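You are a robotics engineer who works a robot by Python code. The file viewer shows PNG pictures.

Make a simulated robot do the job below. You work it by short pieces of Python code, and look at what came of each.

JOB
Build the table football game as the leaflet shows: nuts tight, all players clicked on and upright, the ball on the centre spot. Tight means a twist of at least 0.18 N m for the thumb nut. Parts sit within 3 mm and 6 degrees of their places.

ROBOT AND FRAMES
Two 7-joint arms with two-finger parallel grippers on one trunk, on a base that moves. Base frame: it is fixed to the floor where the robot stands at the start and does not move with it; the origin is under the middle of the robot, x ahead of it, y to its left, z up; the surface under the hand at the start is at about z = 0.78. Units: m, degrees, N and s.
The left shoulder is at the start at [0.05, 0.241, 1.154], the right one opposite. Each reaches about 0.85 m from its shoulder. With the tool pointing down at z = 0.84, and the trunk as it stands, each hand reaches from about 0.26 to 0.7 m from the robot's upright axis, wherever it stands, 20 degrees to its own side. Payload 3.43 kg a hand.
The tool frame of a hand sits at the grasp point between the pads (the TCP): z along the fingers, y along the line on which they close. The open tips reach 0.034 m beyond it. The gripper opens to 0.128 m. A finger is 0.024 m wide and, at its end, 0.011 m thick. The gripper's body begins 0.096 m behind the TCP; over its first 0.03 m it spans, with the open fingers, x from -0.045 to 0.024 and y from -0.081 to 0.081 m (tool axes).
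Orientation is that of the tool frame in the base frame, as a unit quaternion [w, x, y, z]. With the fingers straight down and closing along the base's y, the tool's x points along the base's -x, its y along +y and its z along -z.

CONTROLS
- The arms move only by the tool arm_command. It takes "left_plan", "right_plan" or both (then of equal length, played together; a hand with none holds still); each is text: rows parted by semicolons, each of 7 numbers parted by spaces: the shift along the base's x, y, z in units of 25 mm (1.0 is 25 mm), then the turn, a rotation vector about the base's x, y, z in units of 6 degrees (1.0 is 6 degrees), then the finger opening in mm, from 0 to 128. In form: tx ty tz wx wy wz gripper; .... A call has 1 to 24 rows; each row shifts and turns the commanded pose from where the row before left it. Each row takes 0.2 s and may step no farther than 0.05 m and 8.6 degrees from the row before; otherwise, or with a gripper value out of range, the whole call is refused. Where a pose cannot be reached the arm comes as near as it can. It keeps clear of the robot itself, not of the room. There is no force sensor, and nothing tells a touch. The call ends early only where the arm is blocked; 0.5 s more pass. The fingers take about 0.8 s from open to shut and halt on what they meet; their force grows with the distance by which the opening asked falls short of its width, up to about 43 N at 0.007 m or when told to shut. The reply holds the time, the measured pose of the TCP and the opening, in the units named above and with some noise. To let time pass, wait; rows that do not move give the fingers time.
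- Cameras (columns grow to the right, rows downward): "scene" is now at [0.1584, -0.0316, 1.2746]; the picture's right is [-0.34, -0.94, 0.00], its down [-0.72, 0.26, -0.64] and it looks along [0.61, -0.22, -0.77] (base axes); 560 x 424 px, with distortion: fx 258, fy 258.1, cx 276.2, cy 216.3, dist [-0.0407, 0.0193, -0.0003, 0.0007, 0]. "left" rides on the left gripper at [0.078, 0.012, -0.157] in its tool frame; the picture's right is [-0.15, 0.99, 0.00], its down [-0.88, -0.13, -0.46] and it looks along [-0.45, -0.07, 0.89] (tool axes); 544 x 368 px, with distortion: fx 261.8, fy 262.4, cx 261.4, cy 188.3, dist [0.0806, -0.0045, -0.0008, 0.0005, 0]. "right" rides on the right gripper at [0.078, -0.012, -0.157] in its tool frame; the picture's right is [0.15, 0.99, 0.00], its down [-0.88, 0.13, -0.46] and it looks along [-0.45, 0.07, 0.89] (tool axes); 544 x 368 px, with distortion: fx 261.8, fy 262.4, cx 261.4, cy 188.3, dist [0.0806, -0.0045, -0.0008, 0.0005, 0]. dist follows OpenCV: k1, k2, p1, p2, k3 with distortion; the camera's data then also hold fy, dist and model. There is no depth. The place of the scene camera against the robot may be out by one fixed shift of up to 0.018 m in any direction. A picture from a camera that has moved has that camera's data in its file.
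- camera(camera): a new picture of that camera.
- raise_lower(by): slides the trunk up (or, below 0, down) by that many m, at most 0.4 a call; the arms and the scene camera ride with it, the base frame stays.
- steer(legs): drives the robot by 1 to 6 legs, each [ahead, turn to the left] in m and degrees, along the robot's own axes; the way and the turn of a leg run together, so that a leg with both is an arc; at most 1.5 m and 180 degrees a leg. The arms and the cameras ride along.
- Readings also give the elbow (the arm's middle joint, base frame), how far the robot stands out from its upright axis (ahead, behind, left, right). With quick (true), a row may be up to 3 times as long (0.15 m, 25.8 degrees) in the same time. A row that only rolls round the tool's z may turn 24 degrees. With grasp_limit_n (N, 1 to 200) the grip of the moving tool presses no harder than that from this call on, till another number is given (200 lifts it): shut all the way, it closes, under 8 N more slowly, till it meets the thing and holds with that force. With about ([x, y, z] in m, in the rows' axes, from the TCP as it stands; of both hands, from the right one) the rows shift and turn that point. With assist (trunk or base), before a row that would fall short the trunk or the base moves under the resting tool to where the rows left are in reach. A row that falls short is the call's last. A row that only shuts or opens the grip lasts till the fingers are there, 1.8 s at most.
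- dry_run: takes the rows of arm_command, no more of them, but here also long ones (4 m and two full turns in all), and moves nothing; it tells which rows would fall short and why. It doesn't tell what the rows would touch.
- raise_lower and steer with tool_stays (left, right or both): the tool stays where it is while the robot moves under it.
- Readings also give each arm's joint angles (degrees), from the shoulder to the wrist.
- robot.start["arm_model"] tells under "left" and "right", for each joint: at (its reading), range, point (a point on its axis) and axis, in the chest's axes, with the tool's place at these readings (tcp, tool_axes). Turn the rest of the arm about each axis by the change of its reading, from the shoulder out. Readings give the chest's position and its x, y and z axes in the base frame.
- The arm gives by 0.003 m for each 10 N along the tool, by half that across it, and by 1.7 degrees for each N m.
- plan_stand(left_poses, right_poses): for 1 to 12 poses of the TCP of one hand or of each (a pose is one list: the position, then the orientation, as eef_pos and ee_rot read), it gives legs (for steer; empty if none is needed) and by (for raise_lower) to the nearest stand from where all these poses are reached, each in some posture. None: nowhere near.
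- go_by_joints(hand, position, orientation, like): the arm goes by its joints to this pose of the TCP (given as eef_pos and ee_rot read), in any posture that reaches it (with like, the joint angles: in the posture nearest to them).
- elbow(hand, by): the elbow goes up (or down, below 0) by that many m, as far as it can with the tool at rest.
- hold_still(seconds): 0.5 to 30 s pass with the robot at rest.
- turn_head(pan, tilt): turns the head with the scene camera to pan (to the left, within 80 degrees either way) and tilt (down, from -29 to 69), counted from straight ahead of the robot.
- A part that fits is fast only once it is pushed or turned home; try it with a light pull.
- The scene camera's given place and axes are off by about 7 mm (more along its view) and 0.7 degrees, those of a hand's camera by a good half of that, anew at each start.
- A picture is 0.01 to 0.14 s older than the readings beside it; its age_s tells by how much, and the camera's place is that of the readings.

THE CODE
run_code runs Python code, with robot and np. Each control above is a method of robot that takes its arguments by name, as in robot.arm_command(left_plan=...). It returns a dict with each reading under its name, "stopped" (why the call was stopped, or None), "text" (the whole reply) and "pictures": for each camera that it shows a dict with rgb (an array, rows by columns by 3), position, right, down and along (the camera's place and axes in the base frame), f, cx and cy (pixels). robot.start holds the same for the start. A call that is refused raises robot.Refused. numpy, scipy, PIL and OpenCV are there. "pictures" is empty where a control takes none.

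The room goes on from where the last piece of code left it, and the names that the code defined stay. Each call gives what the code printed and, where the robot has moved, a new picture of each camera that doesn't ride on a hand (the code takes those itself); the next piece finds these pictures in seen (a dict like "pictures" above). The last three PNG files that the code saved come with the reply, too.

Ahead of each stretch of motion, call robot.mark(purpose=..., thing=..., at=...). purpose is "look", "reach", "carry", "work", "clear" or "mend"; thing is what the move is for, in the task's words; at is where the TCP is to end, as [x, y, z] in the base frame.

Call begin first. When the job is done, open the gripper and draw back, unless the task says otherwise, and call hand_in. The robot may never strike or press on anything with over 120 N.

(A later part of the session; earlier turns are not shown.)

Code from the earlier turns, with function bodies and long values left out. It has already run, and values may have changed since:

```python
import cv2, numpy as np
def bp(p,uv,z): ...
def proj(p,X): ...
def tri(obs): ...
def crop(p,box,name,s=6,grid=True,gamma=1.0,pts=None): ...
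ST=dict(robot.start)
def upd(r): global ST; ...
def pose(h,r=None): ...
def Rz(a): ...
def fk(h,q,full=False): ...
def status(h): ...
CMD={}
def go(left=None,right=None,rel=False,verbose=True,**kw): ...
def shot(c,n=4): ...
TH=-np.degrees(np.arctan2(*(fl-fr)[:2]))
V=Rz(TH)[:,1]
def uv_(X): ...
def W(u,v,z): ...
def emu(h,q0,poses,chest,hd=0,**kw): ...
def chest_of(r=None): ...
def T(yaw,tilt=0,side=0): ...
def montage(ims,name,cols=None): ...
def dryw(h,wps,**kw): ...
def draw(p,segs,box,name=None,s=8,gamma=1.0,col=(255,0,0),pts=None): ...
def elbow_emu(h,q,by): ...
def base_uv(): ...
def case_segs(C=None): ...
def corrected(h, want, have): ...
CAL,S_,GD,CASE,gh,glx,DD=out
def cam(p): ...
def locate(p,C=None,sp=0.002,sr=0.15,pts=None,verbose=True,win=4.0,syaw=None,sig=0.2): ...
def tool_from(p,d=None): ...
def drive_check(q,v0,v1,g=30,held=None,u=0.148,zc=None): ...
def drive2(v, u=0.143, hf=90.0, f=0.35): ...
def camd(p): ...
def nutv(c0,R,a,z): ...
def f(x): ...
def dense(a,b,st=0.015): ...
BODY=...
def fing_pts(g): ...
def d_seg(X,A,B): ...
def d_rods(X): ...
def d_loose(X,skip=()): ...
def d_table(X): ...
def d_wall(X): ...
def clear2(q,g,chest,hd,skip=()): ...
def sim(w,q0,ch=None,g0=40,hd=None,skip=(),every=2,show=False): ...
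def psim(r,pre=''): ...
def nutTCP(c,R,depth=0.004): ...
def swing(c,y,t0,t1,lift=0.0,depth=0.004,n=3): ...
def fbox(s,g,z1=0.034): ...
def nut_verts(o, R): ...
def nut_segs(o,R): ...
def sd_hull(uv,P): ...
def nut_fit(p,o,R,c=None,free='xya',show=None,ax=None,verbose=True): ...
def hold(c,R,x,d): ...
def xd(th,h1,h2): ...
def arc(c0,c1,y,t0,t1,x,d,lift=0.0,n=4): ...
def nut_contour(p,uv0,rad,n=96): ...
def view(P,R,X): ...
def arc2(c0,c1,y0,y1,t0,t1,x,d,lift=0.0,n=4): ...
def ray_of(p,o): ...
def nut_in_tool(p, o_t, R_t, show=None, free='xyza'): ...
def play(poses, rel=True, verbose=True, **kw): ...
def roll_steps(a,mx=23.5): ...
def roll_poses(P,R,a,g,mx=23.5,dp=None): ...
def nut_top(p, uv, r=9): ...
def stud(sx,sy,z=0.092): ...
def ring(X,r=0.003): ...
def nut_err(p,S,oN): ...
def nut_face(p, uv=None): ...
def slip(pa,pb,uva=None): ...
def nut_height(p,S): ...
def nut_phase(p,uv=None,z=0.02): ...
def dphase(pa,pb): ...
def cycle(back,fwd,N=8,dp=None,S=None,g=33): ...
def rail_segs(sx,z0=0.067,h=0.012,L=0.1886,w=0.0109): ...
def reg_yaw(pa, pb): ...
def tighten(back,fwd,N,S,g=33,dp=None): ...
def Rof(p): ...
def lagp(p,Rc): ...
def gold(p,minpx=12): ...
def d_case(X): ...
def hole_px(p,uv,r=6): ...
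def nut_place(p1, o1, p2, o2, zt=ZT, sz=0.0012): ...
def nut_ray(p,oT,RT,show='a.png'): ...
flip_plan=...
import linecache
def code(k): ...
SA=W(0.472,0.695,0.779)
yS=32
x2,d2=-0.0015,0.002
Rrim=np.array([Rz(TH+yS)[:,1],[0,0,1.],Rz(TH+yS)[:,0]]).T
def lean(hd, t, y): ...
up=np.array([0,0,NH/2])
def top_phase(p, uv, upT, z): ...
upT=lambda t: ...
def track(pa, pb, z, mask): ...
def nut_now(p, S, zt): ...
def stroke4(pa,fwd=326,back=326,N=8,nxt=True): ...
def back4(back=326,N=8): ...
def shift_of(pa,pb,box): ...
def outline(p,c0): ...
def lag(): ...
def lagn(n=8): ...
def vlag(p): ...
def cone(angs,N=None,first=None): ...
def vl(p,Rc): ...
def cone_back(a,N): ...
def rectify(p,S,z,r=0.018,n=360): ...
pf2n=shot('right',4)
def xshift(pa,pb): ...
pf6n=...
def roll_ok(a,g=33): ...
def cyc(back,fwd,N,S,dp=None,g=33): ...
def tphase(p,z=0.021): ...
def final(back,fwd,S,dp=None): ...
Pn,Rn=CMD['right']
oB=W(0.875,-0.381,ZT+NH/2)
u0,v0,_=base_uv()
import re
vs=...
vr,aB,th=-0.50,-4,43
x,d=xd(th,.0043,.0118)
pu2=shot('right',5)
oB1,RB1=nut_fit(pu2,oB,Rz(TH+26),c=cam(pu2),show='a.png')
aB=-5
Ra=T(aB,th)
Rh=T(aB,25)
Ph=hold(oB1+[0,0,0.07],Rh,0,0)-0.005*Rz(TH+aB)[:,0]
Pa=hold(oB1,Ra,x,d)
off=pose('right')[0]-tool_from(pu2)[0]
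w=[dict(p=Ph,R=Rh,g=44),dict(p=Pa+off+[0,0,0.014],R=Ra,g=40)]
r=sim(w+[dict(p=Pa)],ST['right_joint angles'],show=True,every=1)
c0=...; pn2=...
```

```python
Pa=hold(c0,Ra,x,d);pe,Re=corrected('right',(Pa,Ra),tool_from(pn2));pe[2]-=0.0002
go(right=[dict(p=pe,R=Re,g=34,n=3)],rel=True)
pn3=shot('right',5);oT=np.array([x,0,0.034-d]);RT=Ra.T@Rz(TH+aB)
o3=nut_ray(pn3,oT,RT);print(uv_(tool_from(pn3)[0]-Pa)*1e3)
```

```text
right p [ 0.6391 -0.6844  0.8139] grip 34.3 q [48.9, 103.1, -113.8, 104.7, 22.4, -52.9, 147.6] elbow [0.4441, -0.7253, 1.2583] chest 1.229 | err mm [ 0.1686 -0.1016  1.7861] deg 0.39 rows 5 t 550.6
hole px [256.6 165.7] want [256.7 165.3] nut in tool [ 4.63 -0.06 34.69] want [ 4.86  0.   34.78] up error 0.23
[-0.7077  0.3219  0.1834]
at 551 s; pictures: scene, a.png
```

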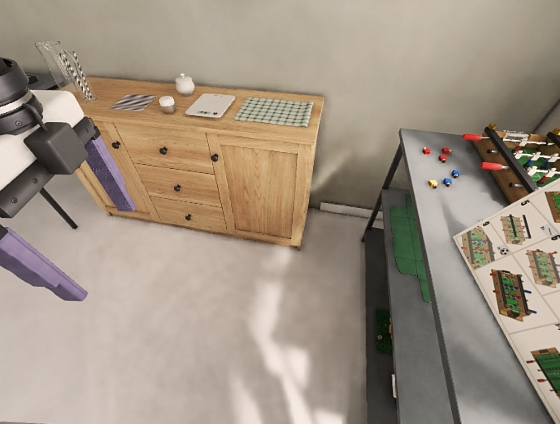

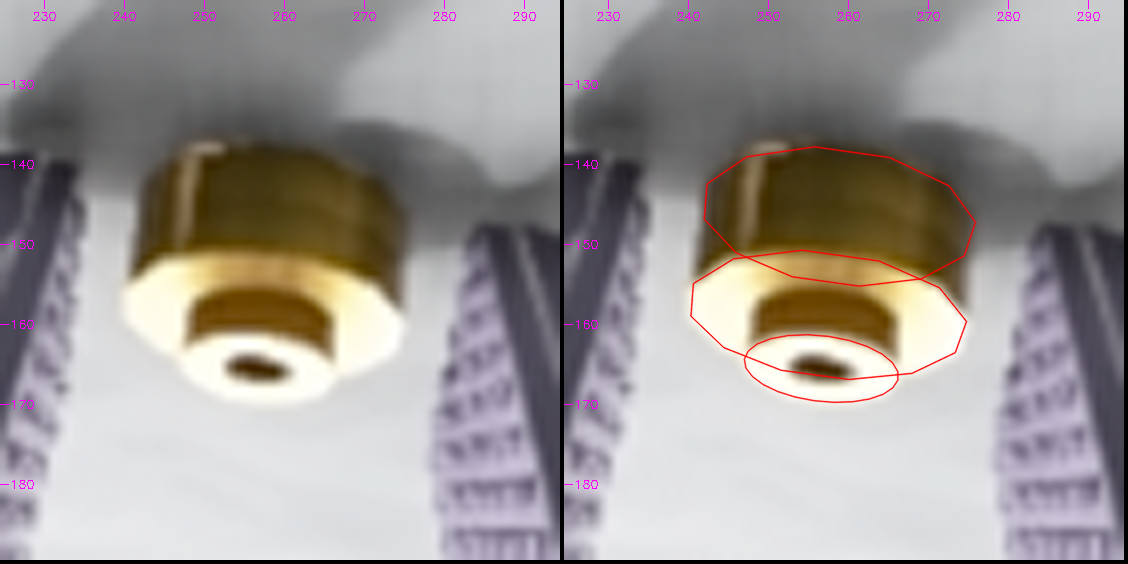

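```python
Pn,Rn=CMD['right'];fw=Rz(TH+aB)[:,0]
go(right=[dict(p=Pn+fw*0.0007,n=1,blend=0),dict(g=0,n=1,gnow=True)],rel=True,grasp_limit_n=20)
pn4=shot('right',5);o4=nut_ray(pn4,oT+[0.0002,0,-0.0004],RT)
xh,dh=o4[0],0.034-o4[2]
Pn,Rn=CMD['right'];u0,v0,_=base_uv()
wl=[dict(p=Pn+[0,0,0.03],v=0.02),dict(p=W(0.88,-0.37,0.93),R=T(0,25)),dict(p=W(0.86,-0.33,1.05),R=T(5,5))]
r=sim(wl,ST['right_joint angles'],g0=25,show=True,every=1);print(r['c']['leaf'],r['c']['fleaf']);drive_check(r['q'],v0,0.275,g=25)
```

```text
right p [ 0.6396 -0.6845  0.8141] grip 24.6 q [48.9, 103.0, -113.7, 104.5, 22.5, -52.7, 147.5] elbow [0.4441, -0.7253, 1.2583] chest 1.229 | err mm [0.0508 0.1274 1.9861] deg 0.37 rows 2 t 552.0
hole px [256.8 165.4] want [256.8 165.3] nut in tool [ 4.98  0.   34.35] want [ 5.06  0.   34.38] up error 0.08
 rows 8 err 0.0000 q [ 42. 125. -66.  86. 114. -72.  49.] lim [106.  21.  35.  36.  50.  43.  27.] dq 24 {'ftable': 0.009}
0.0839986278448927 0.15912169281169825
   drive {'leaf': 0.145, 'table': 0.363, 'case': 0.271, 'wall': 0.242, 'fleaf': 0.135, 'ftable': 0.235}
at 552 s; pictures: scene, a.png
```

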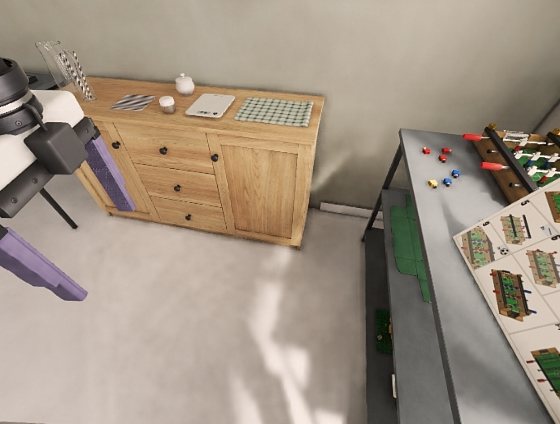

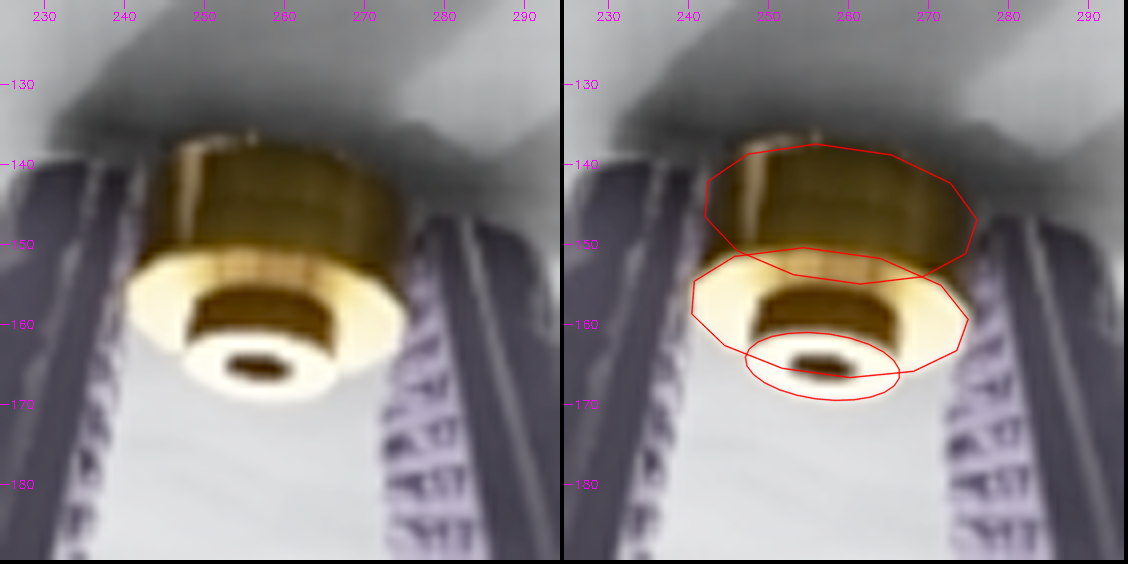

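```python
robot.mark(purpose='carry',thing='thumb nut',at=[float(v) for v in SA+[0,0,0.035]])
go(right=wl,rel=True)
if ST['right_grip_width']>0.023:
    drive_check(ST['right_joint angles'],v0,0.275,g=25)
    drive2(0.275,0.143,90.1)
    w=flip_plan(ST['right_joint angles'],SA,yS,th,xh,dh);dryw('right',w)
    r=sim(w,ST['right_joint angles'],g0=25,every=1);print(r['c'])
    if r['err']<0.002 and r['c']['case']>0.03 and r['c']['rods']>0.025 and r['c']['leaf']>0.05 and abs(base_uv()[1]-0.275)<0.012:
        go(right=w)
        pf1=shot('right',5);tp,tR=tool_from(pf1);print('nut centre',uv_(tp+tR@o4),uv_(tp-CMD['right'][0])*1e3,xshift(pf2n,pf1))
        crop(pf1,(215,115,305,200),'a.png',6,gamma=0.7)
```

```text
right p [ 0.6631 -0.6406  1.0516] grip 24.6 q [45.3, 123.9, -66.8, 85.4, 111.3, -73.6, 49.8] elbow [0.3807, -0.7684, 1.3485] chest 1.229 | err mm [ 0.8154 -0.382   1.6   ] deg 0.26 rows 8 t 554.2
   drive {'leaf': 0.146, 'table': 0.364, 'case': 0.272, 'wall': 0.242, 'fleaf': 0.135, 'ftable': 0.236}
drive [[0.777, 0.118]] None [ 0.1416  0.2721 90.2563] t 558.4
 rows 15 err 0.0000 q [  52.   36.  -50.   27.   94. -106.   42.] lim [102.  24.  81.  25.  53.   8.  98.] dq 16 {'ftable': -0.001, 'case': 0.037, 'rods': 0.035, 'floose': 0.041}
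 rows 13 err 0.0000 q [  37.   43.  -78.  112.    9. -108.  123.] lim [103.  64.  69.  30.  69.   7.  49.] dq 16 {'ftable': -0.0, 'case': 0.045, 'rods': 0.036, 'floose': 0.03}
dry: every row is in reach
{'leaf': 0.15673608165267966, 'fleaf': 0.2906047797897686, 'table': 0.07119278094283188, 'ftable': 0.006667666324898791, 'case': 0.039812722515050664, 'fcase': 0.08613812832341564, 'wall': 0.10602207801037733, 'rods': 0.038235431996676096, 'frods': 0.06525378999280025, 'loose': 0.08469217574516838, 'floose': 0.041819924790617795}
right p [0.7343 0.4622 0.818 ] grip 24.6 q [51.3, 37.7, -48.6, 30.8, 94.0, -106.2, 43.9] elbow [0.723, 0.2703, 1.0815] chest 1.229 | err mm [-0.193   2.882  -1.1319] deg 0.58 rows 15 t 562.0
nut centre [0.4696 0.6972 0.7979] [-2.5287  2.1308 -1.2687] (np.int64(0), np.int64(1), 0.9948624968528748)
at 562 s; pictures: scene, a.png
```

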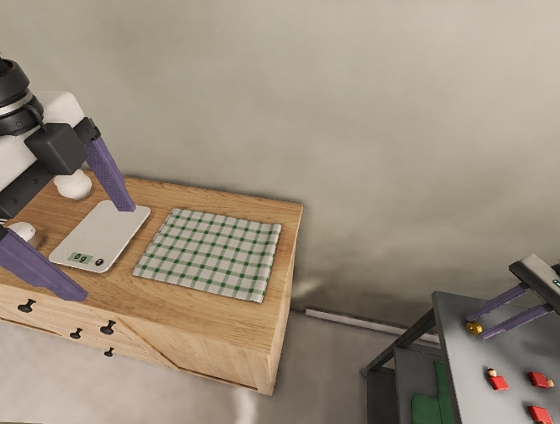

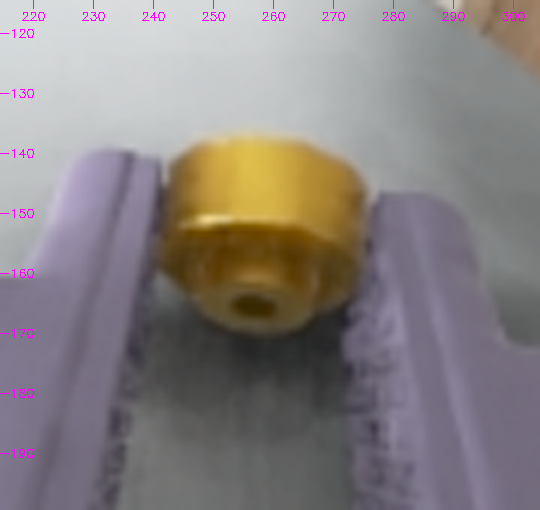

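```python
robot.mark(purpose='work',thing='thumb nut (turn it flat face up)',at=[float(v) for v in CMD['right'][0]-[0,0,0.0066]])
Pn,Rn=CMD['right']
go(right=[dict(p=Pn+[0,0,-0.0066],n=2,blend=0)],rel=True)
pf2b=shot('right',4);print(uv_(tool_from(pf2b)[0]))
montage([crop(P_,(215,115,305,200),None,6,gamma=0.7) for P_ in(pf1,pf2b,pf2n)],'a.png')
```

```text
right p [0.7337 0.4598 0.8128] grip 24.6 q [52.2, 36.2, -49.2, 27.0, 93.1, -106.3, 42.0] elbow [0.7167, 0.2787, 1.0806] chest 1.229 | err mm [-0.793   0.482   0.2681] deg 0.32 rows 2 t 563.3
[0.4941 0.7122 0.8119]
at 563 s; pictures: scene, a.png
```

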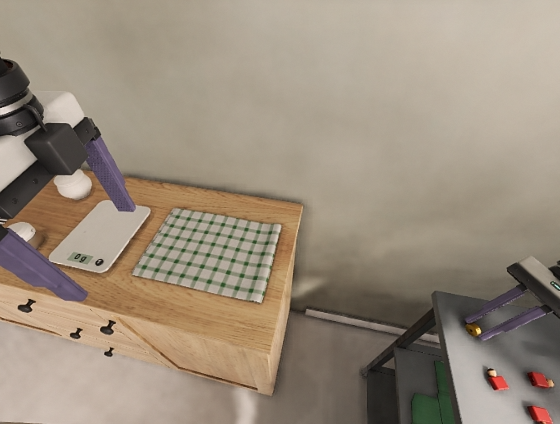

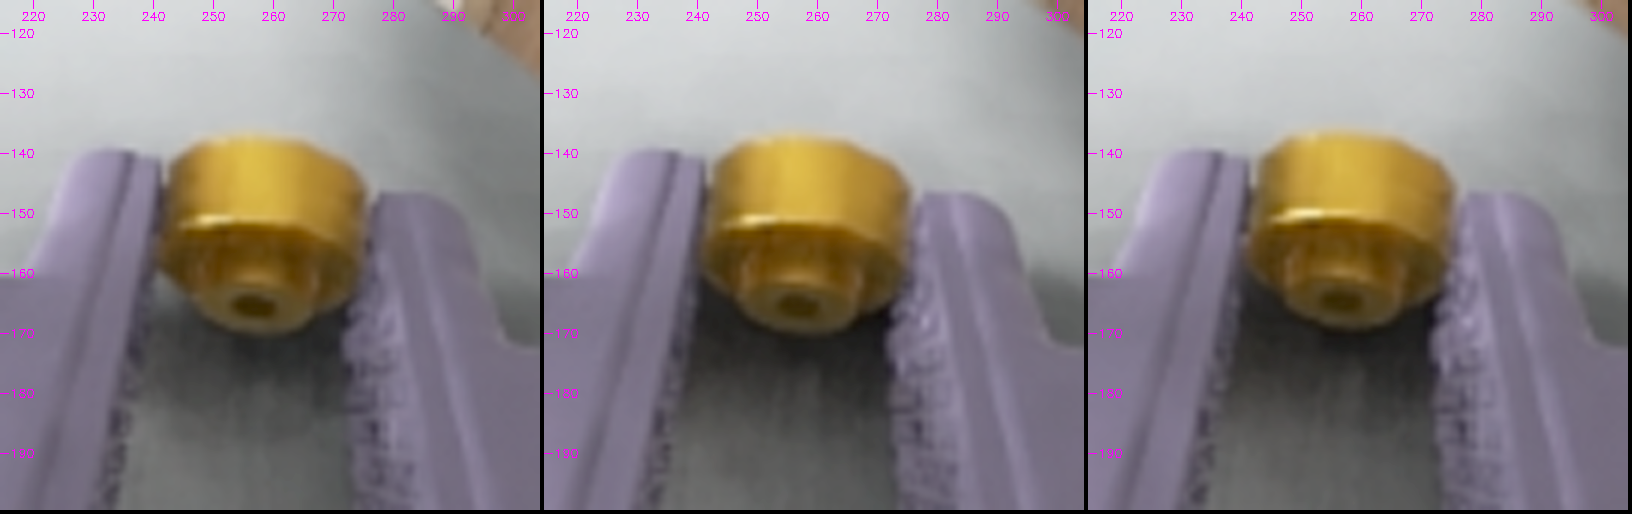

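```python
go(right=[dict(g=36,n=1,gnow=True)],rel=True)
pf3=shot('right',5);tp,tR=tool_from(pf3);Pn,Rn=CMD['right']
sx,sy,sc=xshift(pf2b,pf3);print(sx,sy,sc)
dy=sx*0.00072
c1m=tp+tR@[xh,dy,0.034-dh];print(uv_(c1m));off=Pn-tp;off[2]=0.0008;print(uv_(off)*1e3)
crop(pf3,(215,115,305,200),'b.png',6,gamma=0.7)
if sc>0.85 and abs(sy)<=2:
    w=[dict(p=Pn+[0,0,0.004]+tR[:,1]*dy,g=42,n=1)]+arc2(c1m+off+[0,0,0.002],c1m+off+[0,0,0.0015],yS,yS,th-90,45,x2,d2,0.003)
    r=sim(w,ST['right_joint angles'],g0=36,show=True,every=1)
    go(right=w,rel=True)
    pf4=shot('right',6);t_,R_=tool_from(pf4)
    oo,_=nut_fit(pf4,t_+R_@[-0.001,0,0.034],Rrim,free='xyza',show='a.png');o8=R_.T@(oo-t_)
    X,e=tri([ray_of(pf3,c1m),ray_of(pf4,oo)]);print('size',(o8*1e3).round(2),'tri',(R_.T@(X-t_)*1e3).round(2),e,'prior',(R_.T@(c1m-t_)*1e3).round(2))
```

```text
right p [0.7346 0.4606 0.8128] grip 35.2 q [51.9, 36.3, -49.1, 27.7, 93.2, -106.2, 42.4] elbow [0.7192, 0.2764, 1.0816] chest 1.229 | err mm [0.107  1.282  0.2681] deg 0.32 rows 1 t 564.1
0 0 0.9853425025939941
[0.4691 0.6966 0.7919]
[ 3.0176 -1.6935  0.8   ]
 rows 14 err 0.0000 q [  37.   43.  -77.  112.    9. -108.  123.] lim [103.  60.  70.  28.  70.   7.  49.] dq 16 {'ftable': 0.001, 'case': 0.04, 'rods': 0.037, 'floose': 0.029}
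right p [0.6835 0.4518 0.8157] grip 41.7 q [37.7, 43.0, -78.4, 111.9, 9.0, -107.9, 124.0] elbow [0.7208, 0.2081, 1.0448] chest 1.230 | err mm [ 0.4772  0.7482 -0.0197] deg 0.43 rows 14 t 567.3
nut [0.4712 0.6964 0.7911] turn -3.6 flat heading 2.0 grow -0.00 rms 0.47 n 83
size [ 0.2   0.83 33.09] tri [ 0.81  1.41 31.4 ] [0.0006556577198059146, 0.0006556577198061065] prior [ 0.87  2.07 31.39]
at 567 s; pictures: scene, b.png, a.png
```

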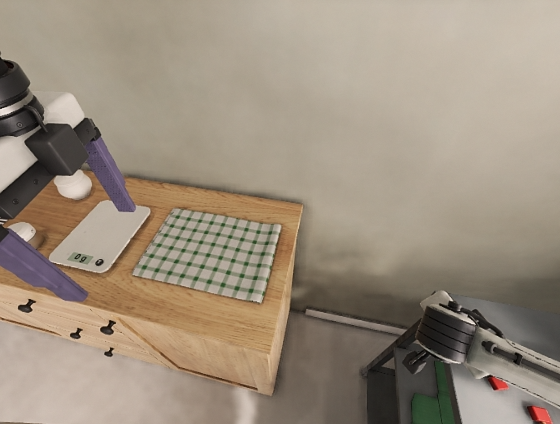

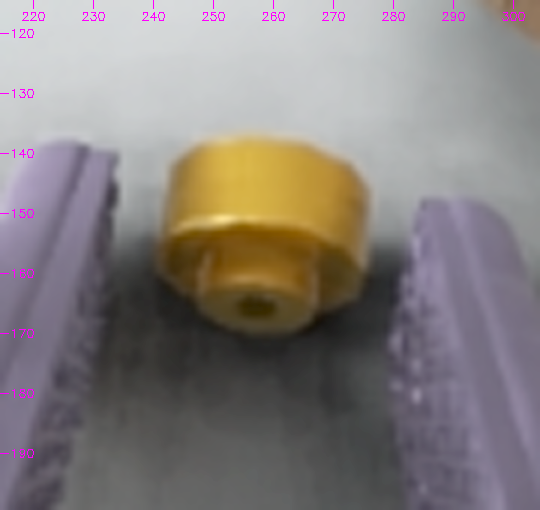

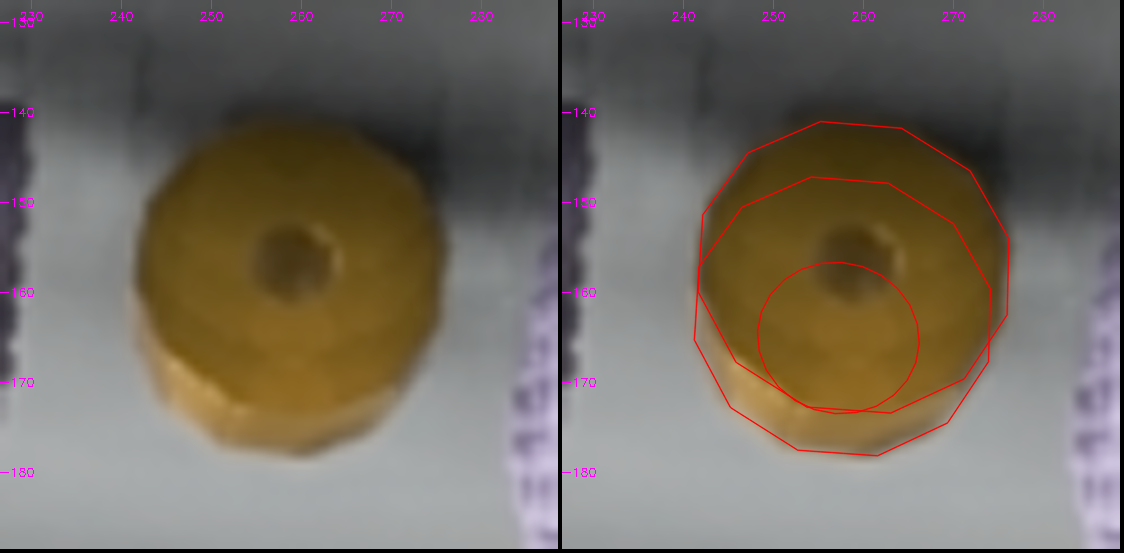

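```python
Pn,Rn=CMD['right'];Pn=Pn+Rn@[0.0018,0.0007,0.0001]
go(right=[dict(p=Pn,g=33,n=1,blend=0),dict(g=0,n=1,gnow=True)],rel=True,grasp_limit_n=20)
pf5=shot('right',4)
if 22<ST['right_grip_width']*1e3<27:
    P1=Pn+[0,0,0.014];ps=[(Pn+[0,0,0.005],Rn,0),(P1,Rn,0)]+roll_poses(P1,Rn,-180,0)
    o=emu('right',ST['right_joint angles'],ps,*chest_of());print(np.round(o[-1][0]),max(e for q,e in o),{k:round(min(clear2(q,25,*chest_of())[k] for q,e in o),3) for k in('table','ftable','loose','rods')})
    play(ps)
    pf6b=shot('right',6);montage([crop(P_,(215,115,305,200),None,6,gamma=0.6) for P_ in(pf5,pf6b,pf6n)],'a.png')
    for P_ in(pf6b,pf6n): t_,R_=tool_from(P_);print(uv_(t_+R_@[-0.0015,0,0.032]),P_['r']['right_eef_pos'],nut_top(P_,(258,159)))
```

```text
right p [0.6813 0.4518 0.8129] grip 24.4 q [37.4, 42.6, -78.5, 111.6, 8.7, -108.0, 124.2] elbow [0.7171, 0.2092, 1.039] chest 1.230 | err mm [-0.4263  0.2441 -1.4762] deg 0.43 rows 2 t 568.7
[  76.   39. -122.  114.   35.  -98.  -29.] 6.755018365203575e-07 {'table': np.float64(0.077), 'ftable': np.float64(0.005), 'loose': np.float64(0.095), 'rods': np.float64(0.129)}
right p [0.6825 0.4529 0.8285] grip 24.5 q [76.0, 38.4, -122.4, 114.0, 35.9, -97.8, -29.0] elbow [0.7385, 0.3036, 1.1587] chest 1.229 | err mm [0.8 1.3 0.1] deg 0.27 rows 11 t 571.3
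[0.4676 0.6949 0.8047] [0.6825, 0.4529, 0.8285] [257.7979 160.173 ]
[0.47   0.6936 0.8044] [0.683, 0.4488, 0.8279] [257.9469 159.2451]
at 571 s; pictures: scene, a.png
```

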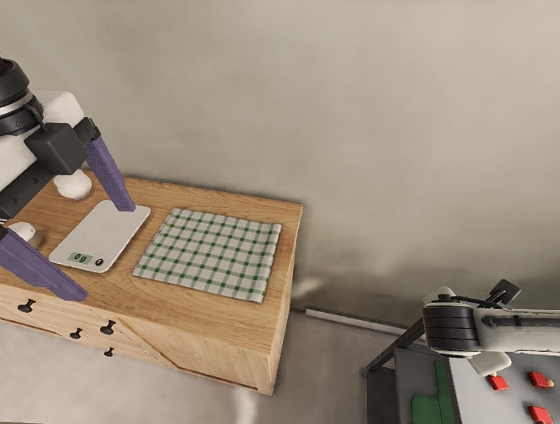

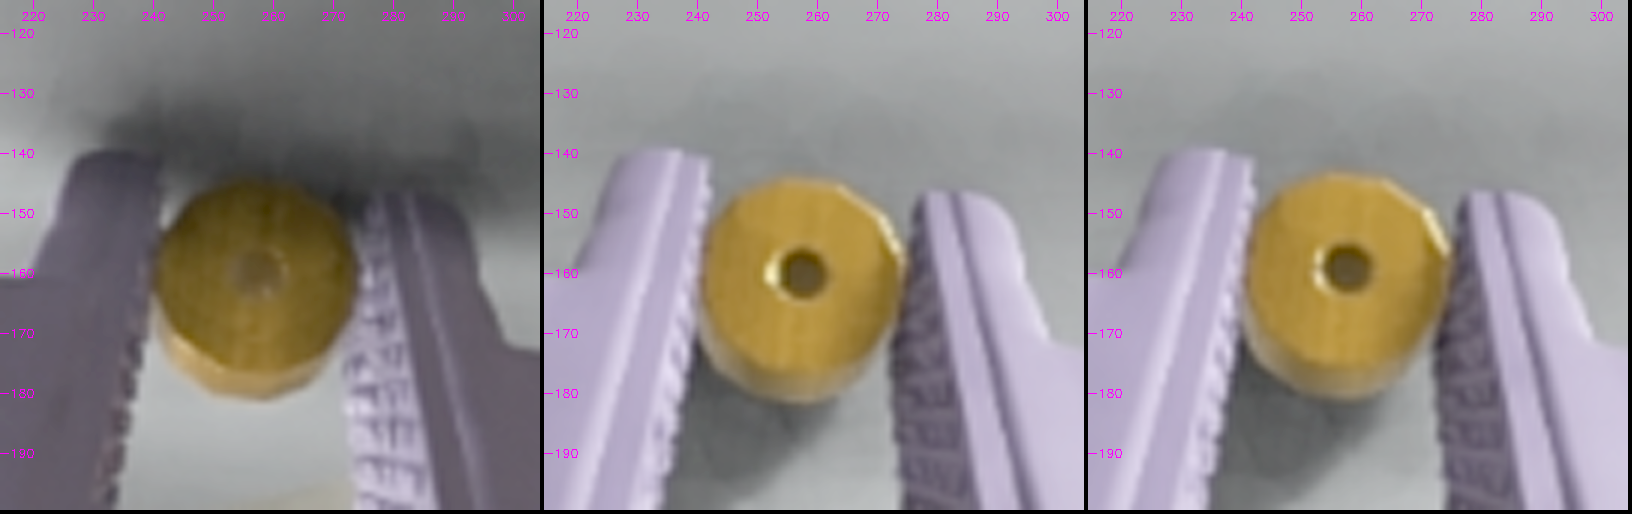

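```python
Pn,Rn=CMD['right'];o9=np.array([-0.0022,0.0002,0.0323])
go(right=[dict(p=Pn+[0,0,-0.0150],n=3,blend=0),dict(g=36,n=1,gnow=True)],rel=True)
pf7=shot('right',6);Pn,Rn=CMD['right'];tp,tR=tool_from(pf7)
h7=nut_top(pf7,(257,159));print(h7)
cg=tp+tR@o9;off=Pn-tp;print(uv_(cg),uv_(off)*1e3)
cg=bp(cam(pf7),h7,(cg+up)[2])-up;print(uv_(cg))
w=arc2(cg+off+[0,0,0.001],cg+off+[0,0,0.002],yS+180,yS+180,-45,0,0.0012,0.0058,0.002,n=3);w[0]['g']=42
r=sim(w,ST['right_joint angles'],g0=36,show=True,every=1)
if abs(h7-[257.5,159.3]).max()<5:
    go(right=w,rel=True)
    pf8=shot('right',6);tp,tR=tool_from(pf8);uv=proj(cam(pf8),(cg+up)[None])[0];h8=nut_top(pf8,uv);print(uv,h8)
    X,e=tri([(cam(pf7),h7),(cam(pf8),h8)]);print(uv_(X),e,'in tool',(tR.T@(X-tp)*1e3).round(2),'prior',(tR.T@(cg+up-tp)*1e3).round(2))
    zt_=(tR.T@(X-tp))[2];print(top_phase(pf8,h8,upT(0),zt_))
    montage([crop(P_,(215,115,305,200),None,6,gamma=0.6) for P_ in(pf7,pf8)],'a.png')
```

```text
right p [0.6809 0.451  0.8128] grip 36.3 q [74.1, 37.4, -122.9, 111.7, 34.6, -96.6, -28.3] elbow [0.7336, 0.3047, 1.1478] chest 1.229 | err mm [-0.8263 -0.5559 -0.5762] deg 0.24 rows 4 t 572.6
[259.4827 157.3579]
[0.4674 0.6952 0.7877] [ 1.335  -1.7801  1.2065]
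[0.4701 0.6956 0.7877]
 rows 7 err 0.0000 q [  82.   60. -113.  101.   80.  -62.  -78.] lim [87. 63. 25. 30. 84. 22. 94.] dq 10 {'ftable': -0.001, 'floose': 0.029}
right p [0.7032 0.4541 0.8187] grip 42.4 q [83.4, 60.1, -113.7, 101.2, 80.3, -61.9, -77.5] elbow [0.7809, 0.2025, 1.1964] chest 1.227 | err mm [-0.9124  0.2748 -0.4317] deg 0.23 rows 7 t 574.6
[256.4773 162.9342] [256.294  166.2272]
[0.4689 0.6949 0.7957] [0.00011867227469503539, 0.00011867227469510495] in tool [-0.98 -0.53 22.89] prior [ 0.35 -0.51 25.78]
(0.6, np.float64(0.15), 12.73, array([-0.74, -0.37, 22.89]))
at 575 s; pictures: scene, a.png
```

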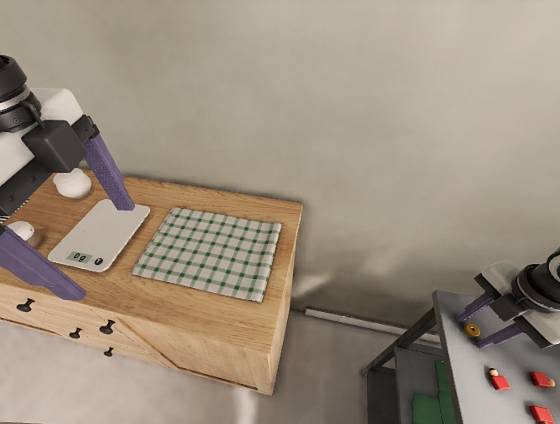

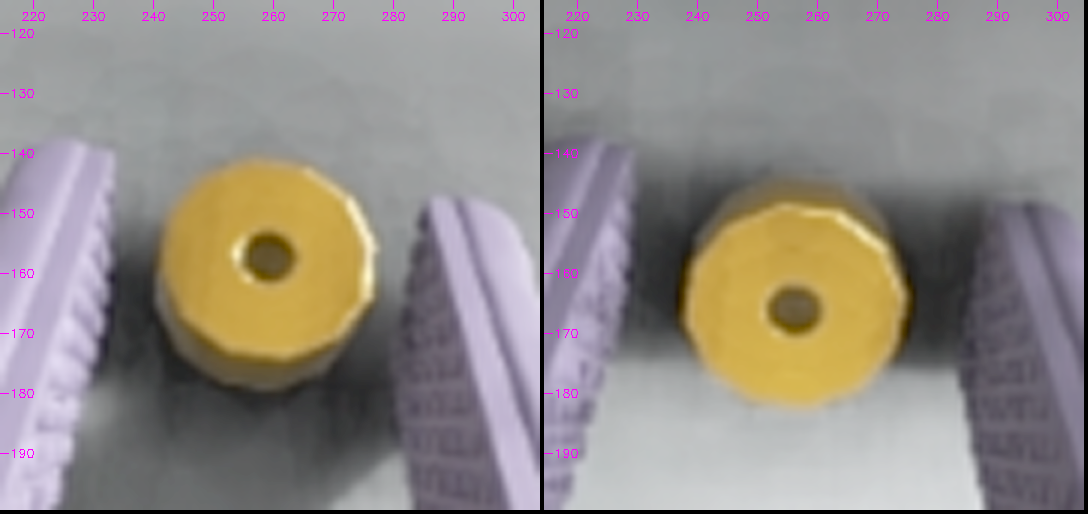

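```python
Pn,Rn=CMD['right'];Pn=Pn+Rn@[-0.0005,-0.0004,0.0005]
robot.mark(purpose='reach',thing='thumb nut',at=[float(v) for v in Pn])
go(right=[dict(p=Pn,g=32,n=1,blend=0),dict(g=0,n=1,gnow=True)],rel=True,grasp_limit_n=20)
pf9=shot('right',6);h9=nut_top(pf9,(257,165));tt=top_phase(pf9,h9,upT(0),0.0223);print(h9,tt)
oN=np.array([tt[3][0]*1e-3,tt[3][1]*1e-3,0.0375])
print(BODY.min(0),BODY.max(0),np.linalg.norm(BODY[:,:2],axis=1).max())
S2=stud(-1,-1);y0=222;Pst=S2+[0,0,0.0375]
w=[dict(p=Pn+[0,0,0.07]),dict(p=W(0.60,0.58,0.97),R=T(215)),dict(p=Pst+[0,0,0.04]+0.05*V,R=T(y0))]
r=sim(w,ST['right_joint angles'],g0=25,every=1,show=True);print(r['c']['leaf'],uv_(Rz(TH+90)@fk('right',r['q'],True)[2][3]+chest_of()[0]))
```

```text
right p [0.7028 0.4537 0.8183] grip 24.6 q [83.3, 60.1, -113.7, 101.3, 80.2, -61.8, -77.5] elbow [0.7809, 0.2025, 1.1964] chest 1.227 | err mm [-0.7562 -0.4424 -0.3317] deg 0.23 rows 2 t 576.3
[257.1443 165.804 ] (-1.8, np.float64(0.08), 12.57, array([-0.04,  0.1 , 22.3 ]))
[-0.045 -0.081 -0.19 ] [ 0.1    0.081 -0.096] 0.1077032961426901
 rows 12 err 0.0000 q [  99.  138. -100.  119.   82.  -90. -150.] lim [67.  9. 34. 20. 78. 24. 22.] dq 10 {'ftable': 0.028, 'fcase': 0.04, 'floose': 0.04}
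0.08294081792791785 [0.6038 0.1083 1.1893]
at 576 s; pictures: scene
```

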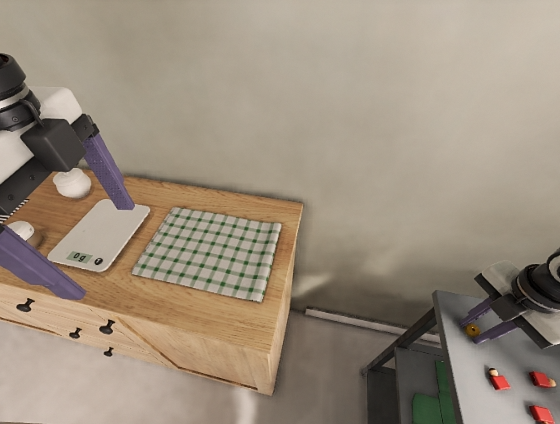

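```python
for by in(0.06,0.10,0.14):
  for y0 in(222,228):
    qe=elbow_emu('right',r['q'],by);fw=Rz(TH+y0)[:,0]
    r2=sim([dict(p=Pst+[0,0,0.016]+0.012*fw,R=T(y0)),dict(p=Pst-[0,0,0.008])],qe,g0=25,every=1);psim(r2,'by %.2f y0 %d leaf %.3f'%(by,y0,r2['c']['leaf']))
    q=r2['q']
    for a in(315,-315,315):
        P_,R_=fk('right',q);ch,hd=chest_of();P_=Rz(hd)@P_+ch;R_=Rz(hd)@R_
        o=emu('right',q,roll_poses(P_,R_,a,33),ch,hd);cl=[clear2(qq,33,ch,hd) for qq,e in o];q=o[-1][0]
        print('     roll',a,np.round(q),'err %.4f'%max(e for qq,e in o),'q2 max %.0f'%max(qq[1] for qq,e in o),{k:round(float(min(c[k] for c in cl)),3) for k in('leaf','fleaf')})
```

```text
by 0.06 y0 222 leaf 0.087 rows 4 err 0.0000 q [  85.  143. -107.  118.   84.  -71. -156.] lim [85.  3. 40. 23. 76. 38. 16.] dq 4 {'fcase': -0.003, 'frods': 0.022}
     roll 315 [ 100.  147. -107.  118.   77.  -84.  157.] err 0.0000 q2 max 147 {'leaf': 0.046, 'fleaf': 0.112}
     roll -315 [  81.  142. -107.  118.   86.  -67. -156.] err 0.0000 q2 max 147 {'leaf': 0.046, 'fleaf': 0.112}
     roll 315 [  99.  147. -107.  118.   78.  -83.  157.] err 0.0000 q2 max 147 {'leaf': 0.046, 'fleaf': 0.112}
by 0.06 y0 228 leaf 0.087 rows 4 err 0.0000 q [  85.  143. -107.  118.   84.  -71. -162.] lim [85.  3. 40. 23. 76. 38. 10.] dq 5 {'fcase': -0.004, 'frods': 0.022}
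     roll 315 [ 100.  147. -107.  118.   77.  -84.  151.] err 0.0000 q2 max 147 {'leaf': 0.044, 'fleaf': 0.112}
     roll -315 [  81.  142. -107.  118.   86.  -67. -162.] err 0.0000 q2 max 147 {'leaf': 0.044, 'fleaf': 0.112}
     roll 315 [  99.  147. -107.  118.   78.  -82.  151.] err 0.0000 q2 max 147 {'leaf': 0.044, 'fleaf': 0.112}
by 0.10 y0 222 leaf 0.095 rows 4 err 0.0000 q [  75.  141. -106.  118.   89.  -62. -155.] lim [95.  5. 41. 23. 71. 46. 17.] dq 4 {'fcase': -0.003, 'frods': 0.022}
     roll 315 [  81.  142. -107.  118.   86.  -67.  159.] err 0.0000 q2 max 142 {'leaf': 0.046, 'fleaf': 0.112}
     roll -315 [  74.  141. -106.  118.   89.  -62. -155.] err 0.0000 q2 max 142 {'leaf': 0.046, 'fleaf': 0.112}
     roll 315 [  81.  142. -107.  118.   86.  -67.  159.] err 0.0000 q2 max 142 {'leaf': 0.046, 'fleaf': 0.112}
by 0.10 y0 228 leaf 0.099 rows 4 err 0.0000 q [  75.  141. -106.  118.   89.  -62. -161.] lim [95.  5. 41. 23. 71. 46. 11.] dq 5 {'fcase': -0.004, 'frods': 0.022}
     roll 315 [  82.  142. -107.  118.   85.  -68.  153.] err 0.0000 q2 max 142 {'leaf': 0.044, 'fleaf': 0.112}
     roll -315 [  75.  141. -106.  118.   89.  -62. -161.] err 0.0000 q2 max 142 {'leaf': 0.044, 'fleaf': 0.112}
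     roll 315 [  81.  142. -107.  118.   86.  -67.  153.] err 0.0000 q2 max 142 {'leaf': 0.044, 'fleaf': 0.112}
by 0.14 y0 222 leaf 0.095 rows 4 err 0.0000 q [  63.  138. -104.  118.   94.  -52. -156.] lim [107.   7.  43.  23.  66.  55.  16.] dq 4 {'fcase': -0.003, 'frods': 0.022}
     roll 315 [ 36. 134. -98. 118. 110. -33. 153.] err 0.0000 q2 max 138 {'leaf': 0.046, 'fleaf': 0.112}
     roll -315 [  64.  138. -104.  118.   94.  -53. -156.] err 0.0000 q2 max 138 {'leaf': 0.046, 'fleaf': 0.112}
     roll 315 [ 41. 135. -99. 118. 107. -36. 155.] err 0.0000 q2 max 138 {'leaf': 0.046, 'fleaf': 0.112}
by 0.14 y0 228 leaf 0.099 rows 4 err 0.0000 q [  63.  138. -104.  118.   94.  -53. -162.] lim [107.   7.  43.  23.  66.  55.  10.] dq 5 {'fcase': -0.004, 'frods': 0.022}
     roll 315 [ 38. 135. -98. 118. 109. -34. 148.] err 0.0000 q2 max 138 {'leaf': 0.044, 'fleaf': 0.112}
     roll -315 [  64.  139. -104.  118.   93.  -53. -162.] err 0.0000 q2 max 139 {'leaf': 0.044, 'fleaf': 0.112}
     roll 315 [  42.  135. -100.  118.  106.  -37.  150.] err 0.0000 q2 max 138 {'leaf': 0.044, 'fleaf': 0.112}
at 576 s; pictures: none, as the robot has not moved
```

```python
y0=226;Rw=T(y0);Pst=S2-Rw@oN;fw=Rz(TH+y0)[:,0];Pn,Rn=CMD['right']
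robot.mark(purpose='carry',thing='thumb nut',at=[float(v) for v in Pst])
w=[dict(p=Pn+[0,0,0.07]),dict(p=W(0.60,0.58,0.97),R=T(217)),dict(p=Pst+[0,0,0.04]+0.05*V,R=Rw)]
go(right=w,rel=True)
r=upd(robot.elbow(hand='right',by=float(1.305-ST['right_elbow'][2])));print(r['stopped'],status('right'),ST['t']);CMD.pop('right',None)
p=shot('right',4);locate(p,win=6);CMD['right']=pose('right')
pe,Re=corrected('right',(Pst+[0,0,0.017]+0.012*fw,Rw),tool_from(p))
w=[dict(p=pe,R=Re,n=3)];r=sim(w,ST['right_joint angles'],g0=25,every=1,show=True)
go(right=w,rel=True)
ph1=shot('right',6);locate(ph1,win=6);nut_err(ph1,S2,oN)
draw(camd(ph1),case_segs()+ring(S2,0.002),(0,0,544,368),'r.png',2.4);draw(camd(ph1),ring(S2-[0,0,0.011],0.003)+ring(S2+[0,0,0.003],0.002),(225,105,295,185),'a.png',10,gamma=0.7)
```

```text
right p [0.8131 0.0781 0.9517] grip 24.6 q [96.0, 137.7, -99.9, 118.9, 83.1, -87.1, -153.9] elbow [0.601, -0.137, 1.2048] chest 1.232 | err mm [ 0.3136  1.0481 -0.6265] deg 0.16 rows 12 t 579.2
None right p [0.8126 0.0774 0.9521] grip 24.6 q [69.7, 135.5, -93.1, 119.0, 94.5, -68.0, -153.4] elbow [0.6162, -0.1192, 1.2999] chest 1.228 580.5
locate: n 112 rms 0.05 d mm [-1.07 -0.37  0.09] deg [ 0.2  -0.08  0.01] sd [0.71 0.88 0.4 ]
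 rows 5 err 0.0000 q [  71.  144. -102.  121.   92.  -62. -161.] lim [99.  3. 45. 23. 70. 48. 11.] dq 2 {'fcase': 0.016, 'frods': 0.049}
right p [0.7814 0.0262 0.9301] grip 24.6 q [70.1, 144.1, -101.6, 121.1, 92.7, -62.1, -161.1] elbow [0.5738, -0.1372, 1.3061] chest 1.228 | err mm [-0.5052  0.9176  0.4494] deg 0.43 rows 5 t 581.9
locate: n 63 rms 0.02 d mm [ 1.06  1.53 -0.47] deg [ 0.03 -0.    0.02] sd [0.7  0.72 0.35]
collar - stud top (case) mm [-9.18 -7.88 16.62] tilt [-0.37 -0.1 ]
at 582 s; pictures: scene, r.png, a.png
```

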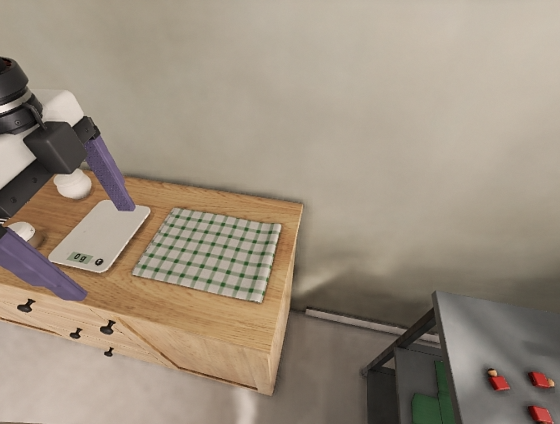

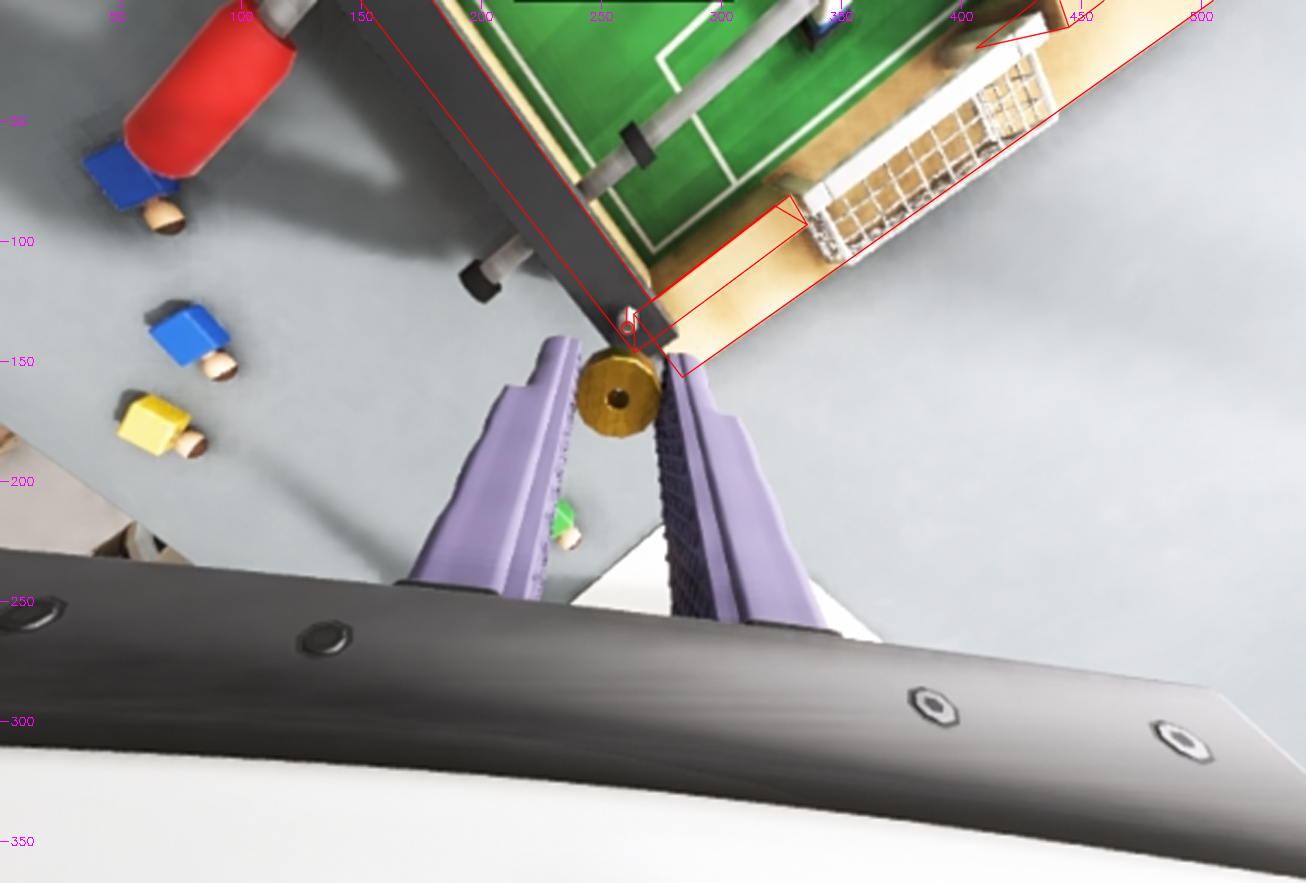

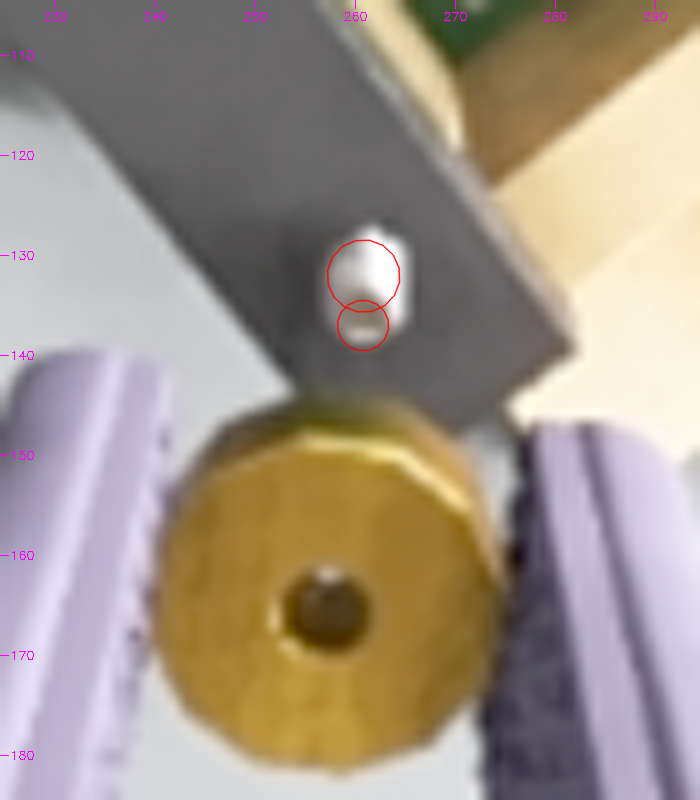

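```python
S2m=bp(camd(ph1),np.array([261.1,136.3]),S2[2]+0.003)-[0,0,0.003];print((S2m-S2)@CASE['R']*1e3)
want=(S2m-Rw@oN,Rw);have=tool_from(ph1)
pe,Re=corrected('right',want,have)
go(right=[dict(p=pe+[0,0,0.009]+0.002*fw,R=Re,n=2,blend=0),dict(p=pe+[0,0,0.005],n=1)],rel=True)
ph2=shot('right',6);locate(ph2,win=5);e=nut_err(ph2,S2m,oN);print(nut_top(ph2,(257,165)))
montage([draw(camd(ph2),case_segs()+ring(S2m,0.002),(205,100,305,200),None,7,gamma=0.7),crop(ph2,(205,100,305,200),None,7,gamma=0.7)],'a.png')
```

```text
[0.5596 0.2909 0.    ]
right p [0.7941 0.0292 0.9188] grip 24.6 q [70.7, 141.1, -103.2, 118.8, 91.5, -60.7, -160.1] elbow [0.5871, -0.1338, 1.3028] chest 1.228 | err mm [ 0.4104 -0.2172  0.7696] deg 0.31 rows 3 t 582.9
locate: n 77 rms 0.02 d mm [-1.11  1.59 -0.26] deg [0.02 0.05 0.05] sd [0.65 0.7  0.28]
collar - stud top (case) mm [ 0.72 -0.3   4.79] tilt [ 0.05 -0.01]
[257.1893 165.7131]
at 583 s; pictures: scene, a.png
```

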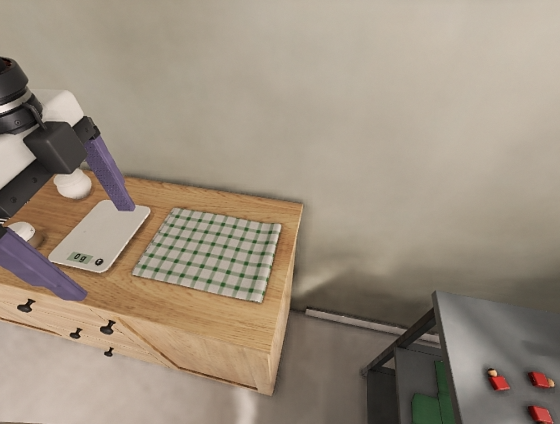

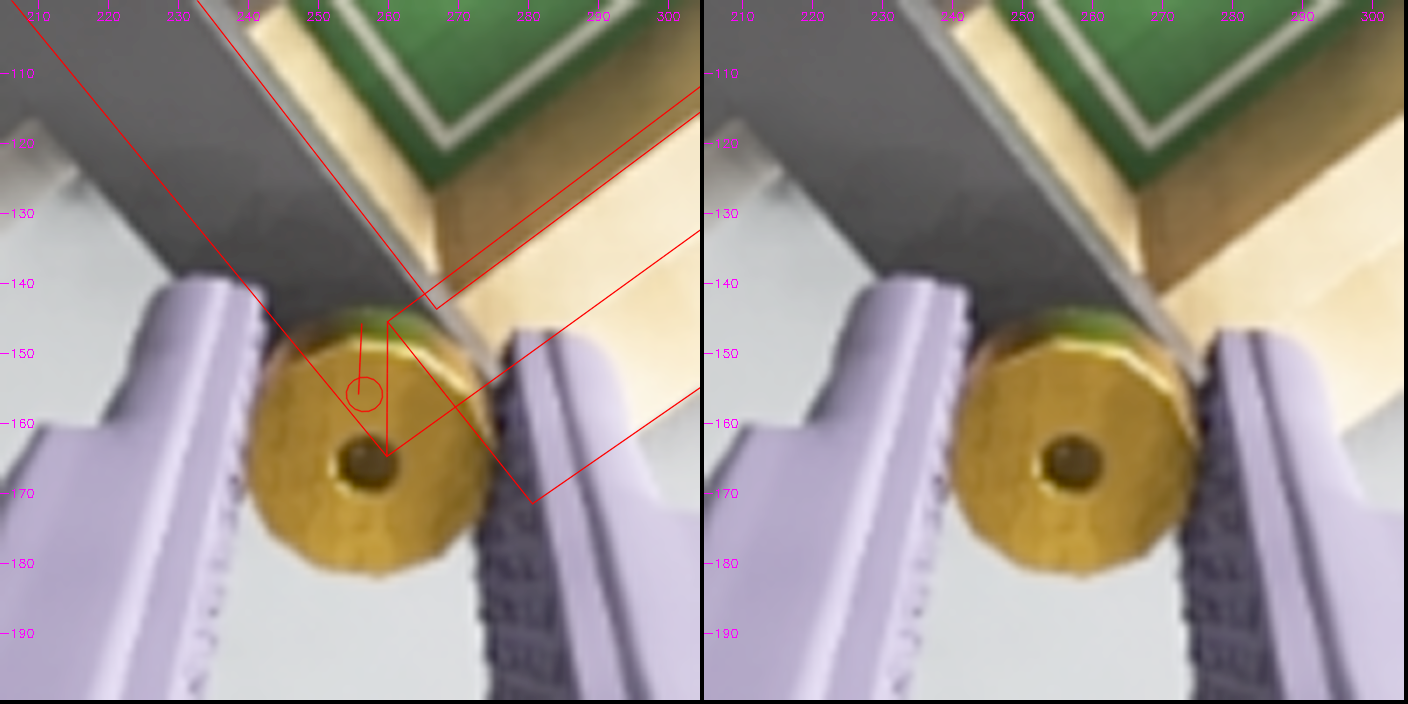

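```python
Pn,Rn=CMD['right'];dp=-CASE['R']@np.r_[e[:2]*0.75,0]
go(right=[dict(p=Pn+dp+[0,0,-0.0015],n=1,blend=0),dict(p=Pn+dp+[0,0,-0.008],n=2)],rel=True)
ph3=shot('right',6);locate(ph3,win=5);e=nut_err(ph3,S2m,oN);c2_,c3_=outline(ph2,(257.5,164.5)),outline(ph3,(257.5,164.5));print(c2_,c3_)
if e[2]<-0.0015 and np.abs(c2_[0]-c3_[0]).max()<0.6 and np.abs(e[:2]).max()<0.001:
    Pn,Rn=CMD['right']
    go(right=[dict(p=Pn+[0,0,-0.0055],n=3,blend=0)],rel=True)
    ph4=shot('right',6);locate(ph4,win=5);e=nut_err(ph4,S2m,oN);print(outline(ph4,(257.5,164.5)));roll_ok(320,25)
    montage([crop(P_,(205,100,305,200),None,7,gamma=0.7) for P_ in(ph3,ph4)],'a.png')
```

```text
right p [0.7923 0.0301 0.9092] grip 24.6 q [71.0, 140.3, -104.8, 118.6, 90.4, -59.4, -159.5] elbow [0.5897, -0.1328, 1.2975] chest 1.228 | err mm [-0.9665  0.2788 -0.8304] deg 0.31 rows 3 t 584.0
locate: n 74 rms 0.02 d mm [ 0.33  1.   -0.25] deg [0.03 0.   0.08] sd [0.61 0.65 0.27]
collar - stud top (case) mm [-0.23 -0.04 -3.71] tilt [0.04 0.  ]
(array([257.48, 164.09]), np.float64(17.703)) (array([257.4, 164. ]), np.float64(17.763))
right p [0.7937 0.0297 0.9062] grip 24.6 q [71.1, 139.8, -105.4, 118.2, 90.2, -58.9, -159.4] elbow [0.595, -0.1313, 1.2955] chest 1.230 | err mm [ 0.4335 -0.1212  1.6696] deg 0.31 rows 3 t 584.9
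locate: n 75 rms 0.02 d mm [ 0.54  0.95 -0.78] deg [0.02 0.   0.08] sd [0.61 0.64 0.27]
collar - stud top (case) mm [ 0.3   0.23 -6.29] tilt [ 0.   -0.02]
(array([257.44, 163.96]), np.float64(17.735))
   roll 320 [  74.  141. -106.  118.   88.  -60.  161.] err 0.0000 leaf 0.044
at 585 s; pictures: scene, a.png
```

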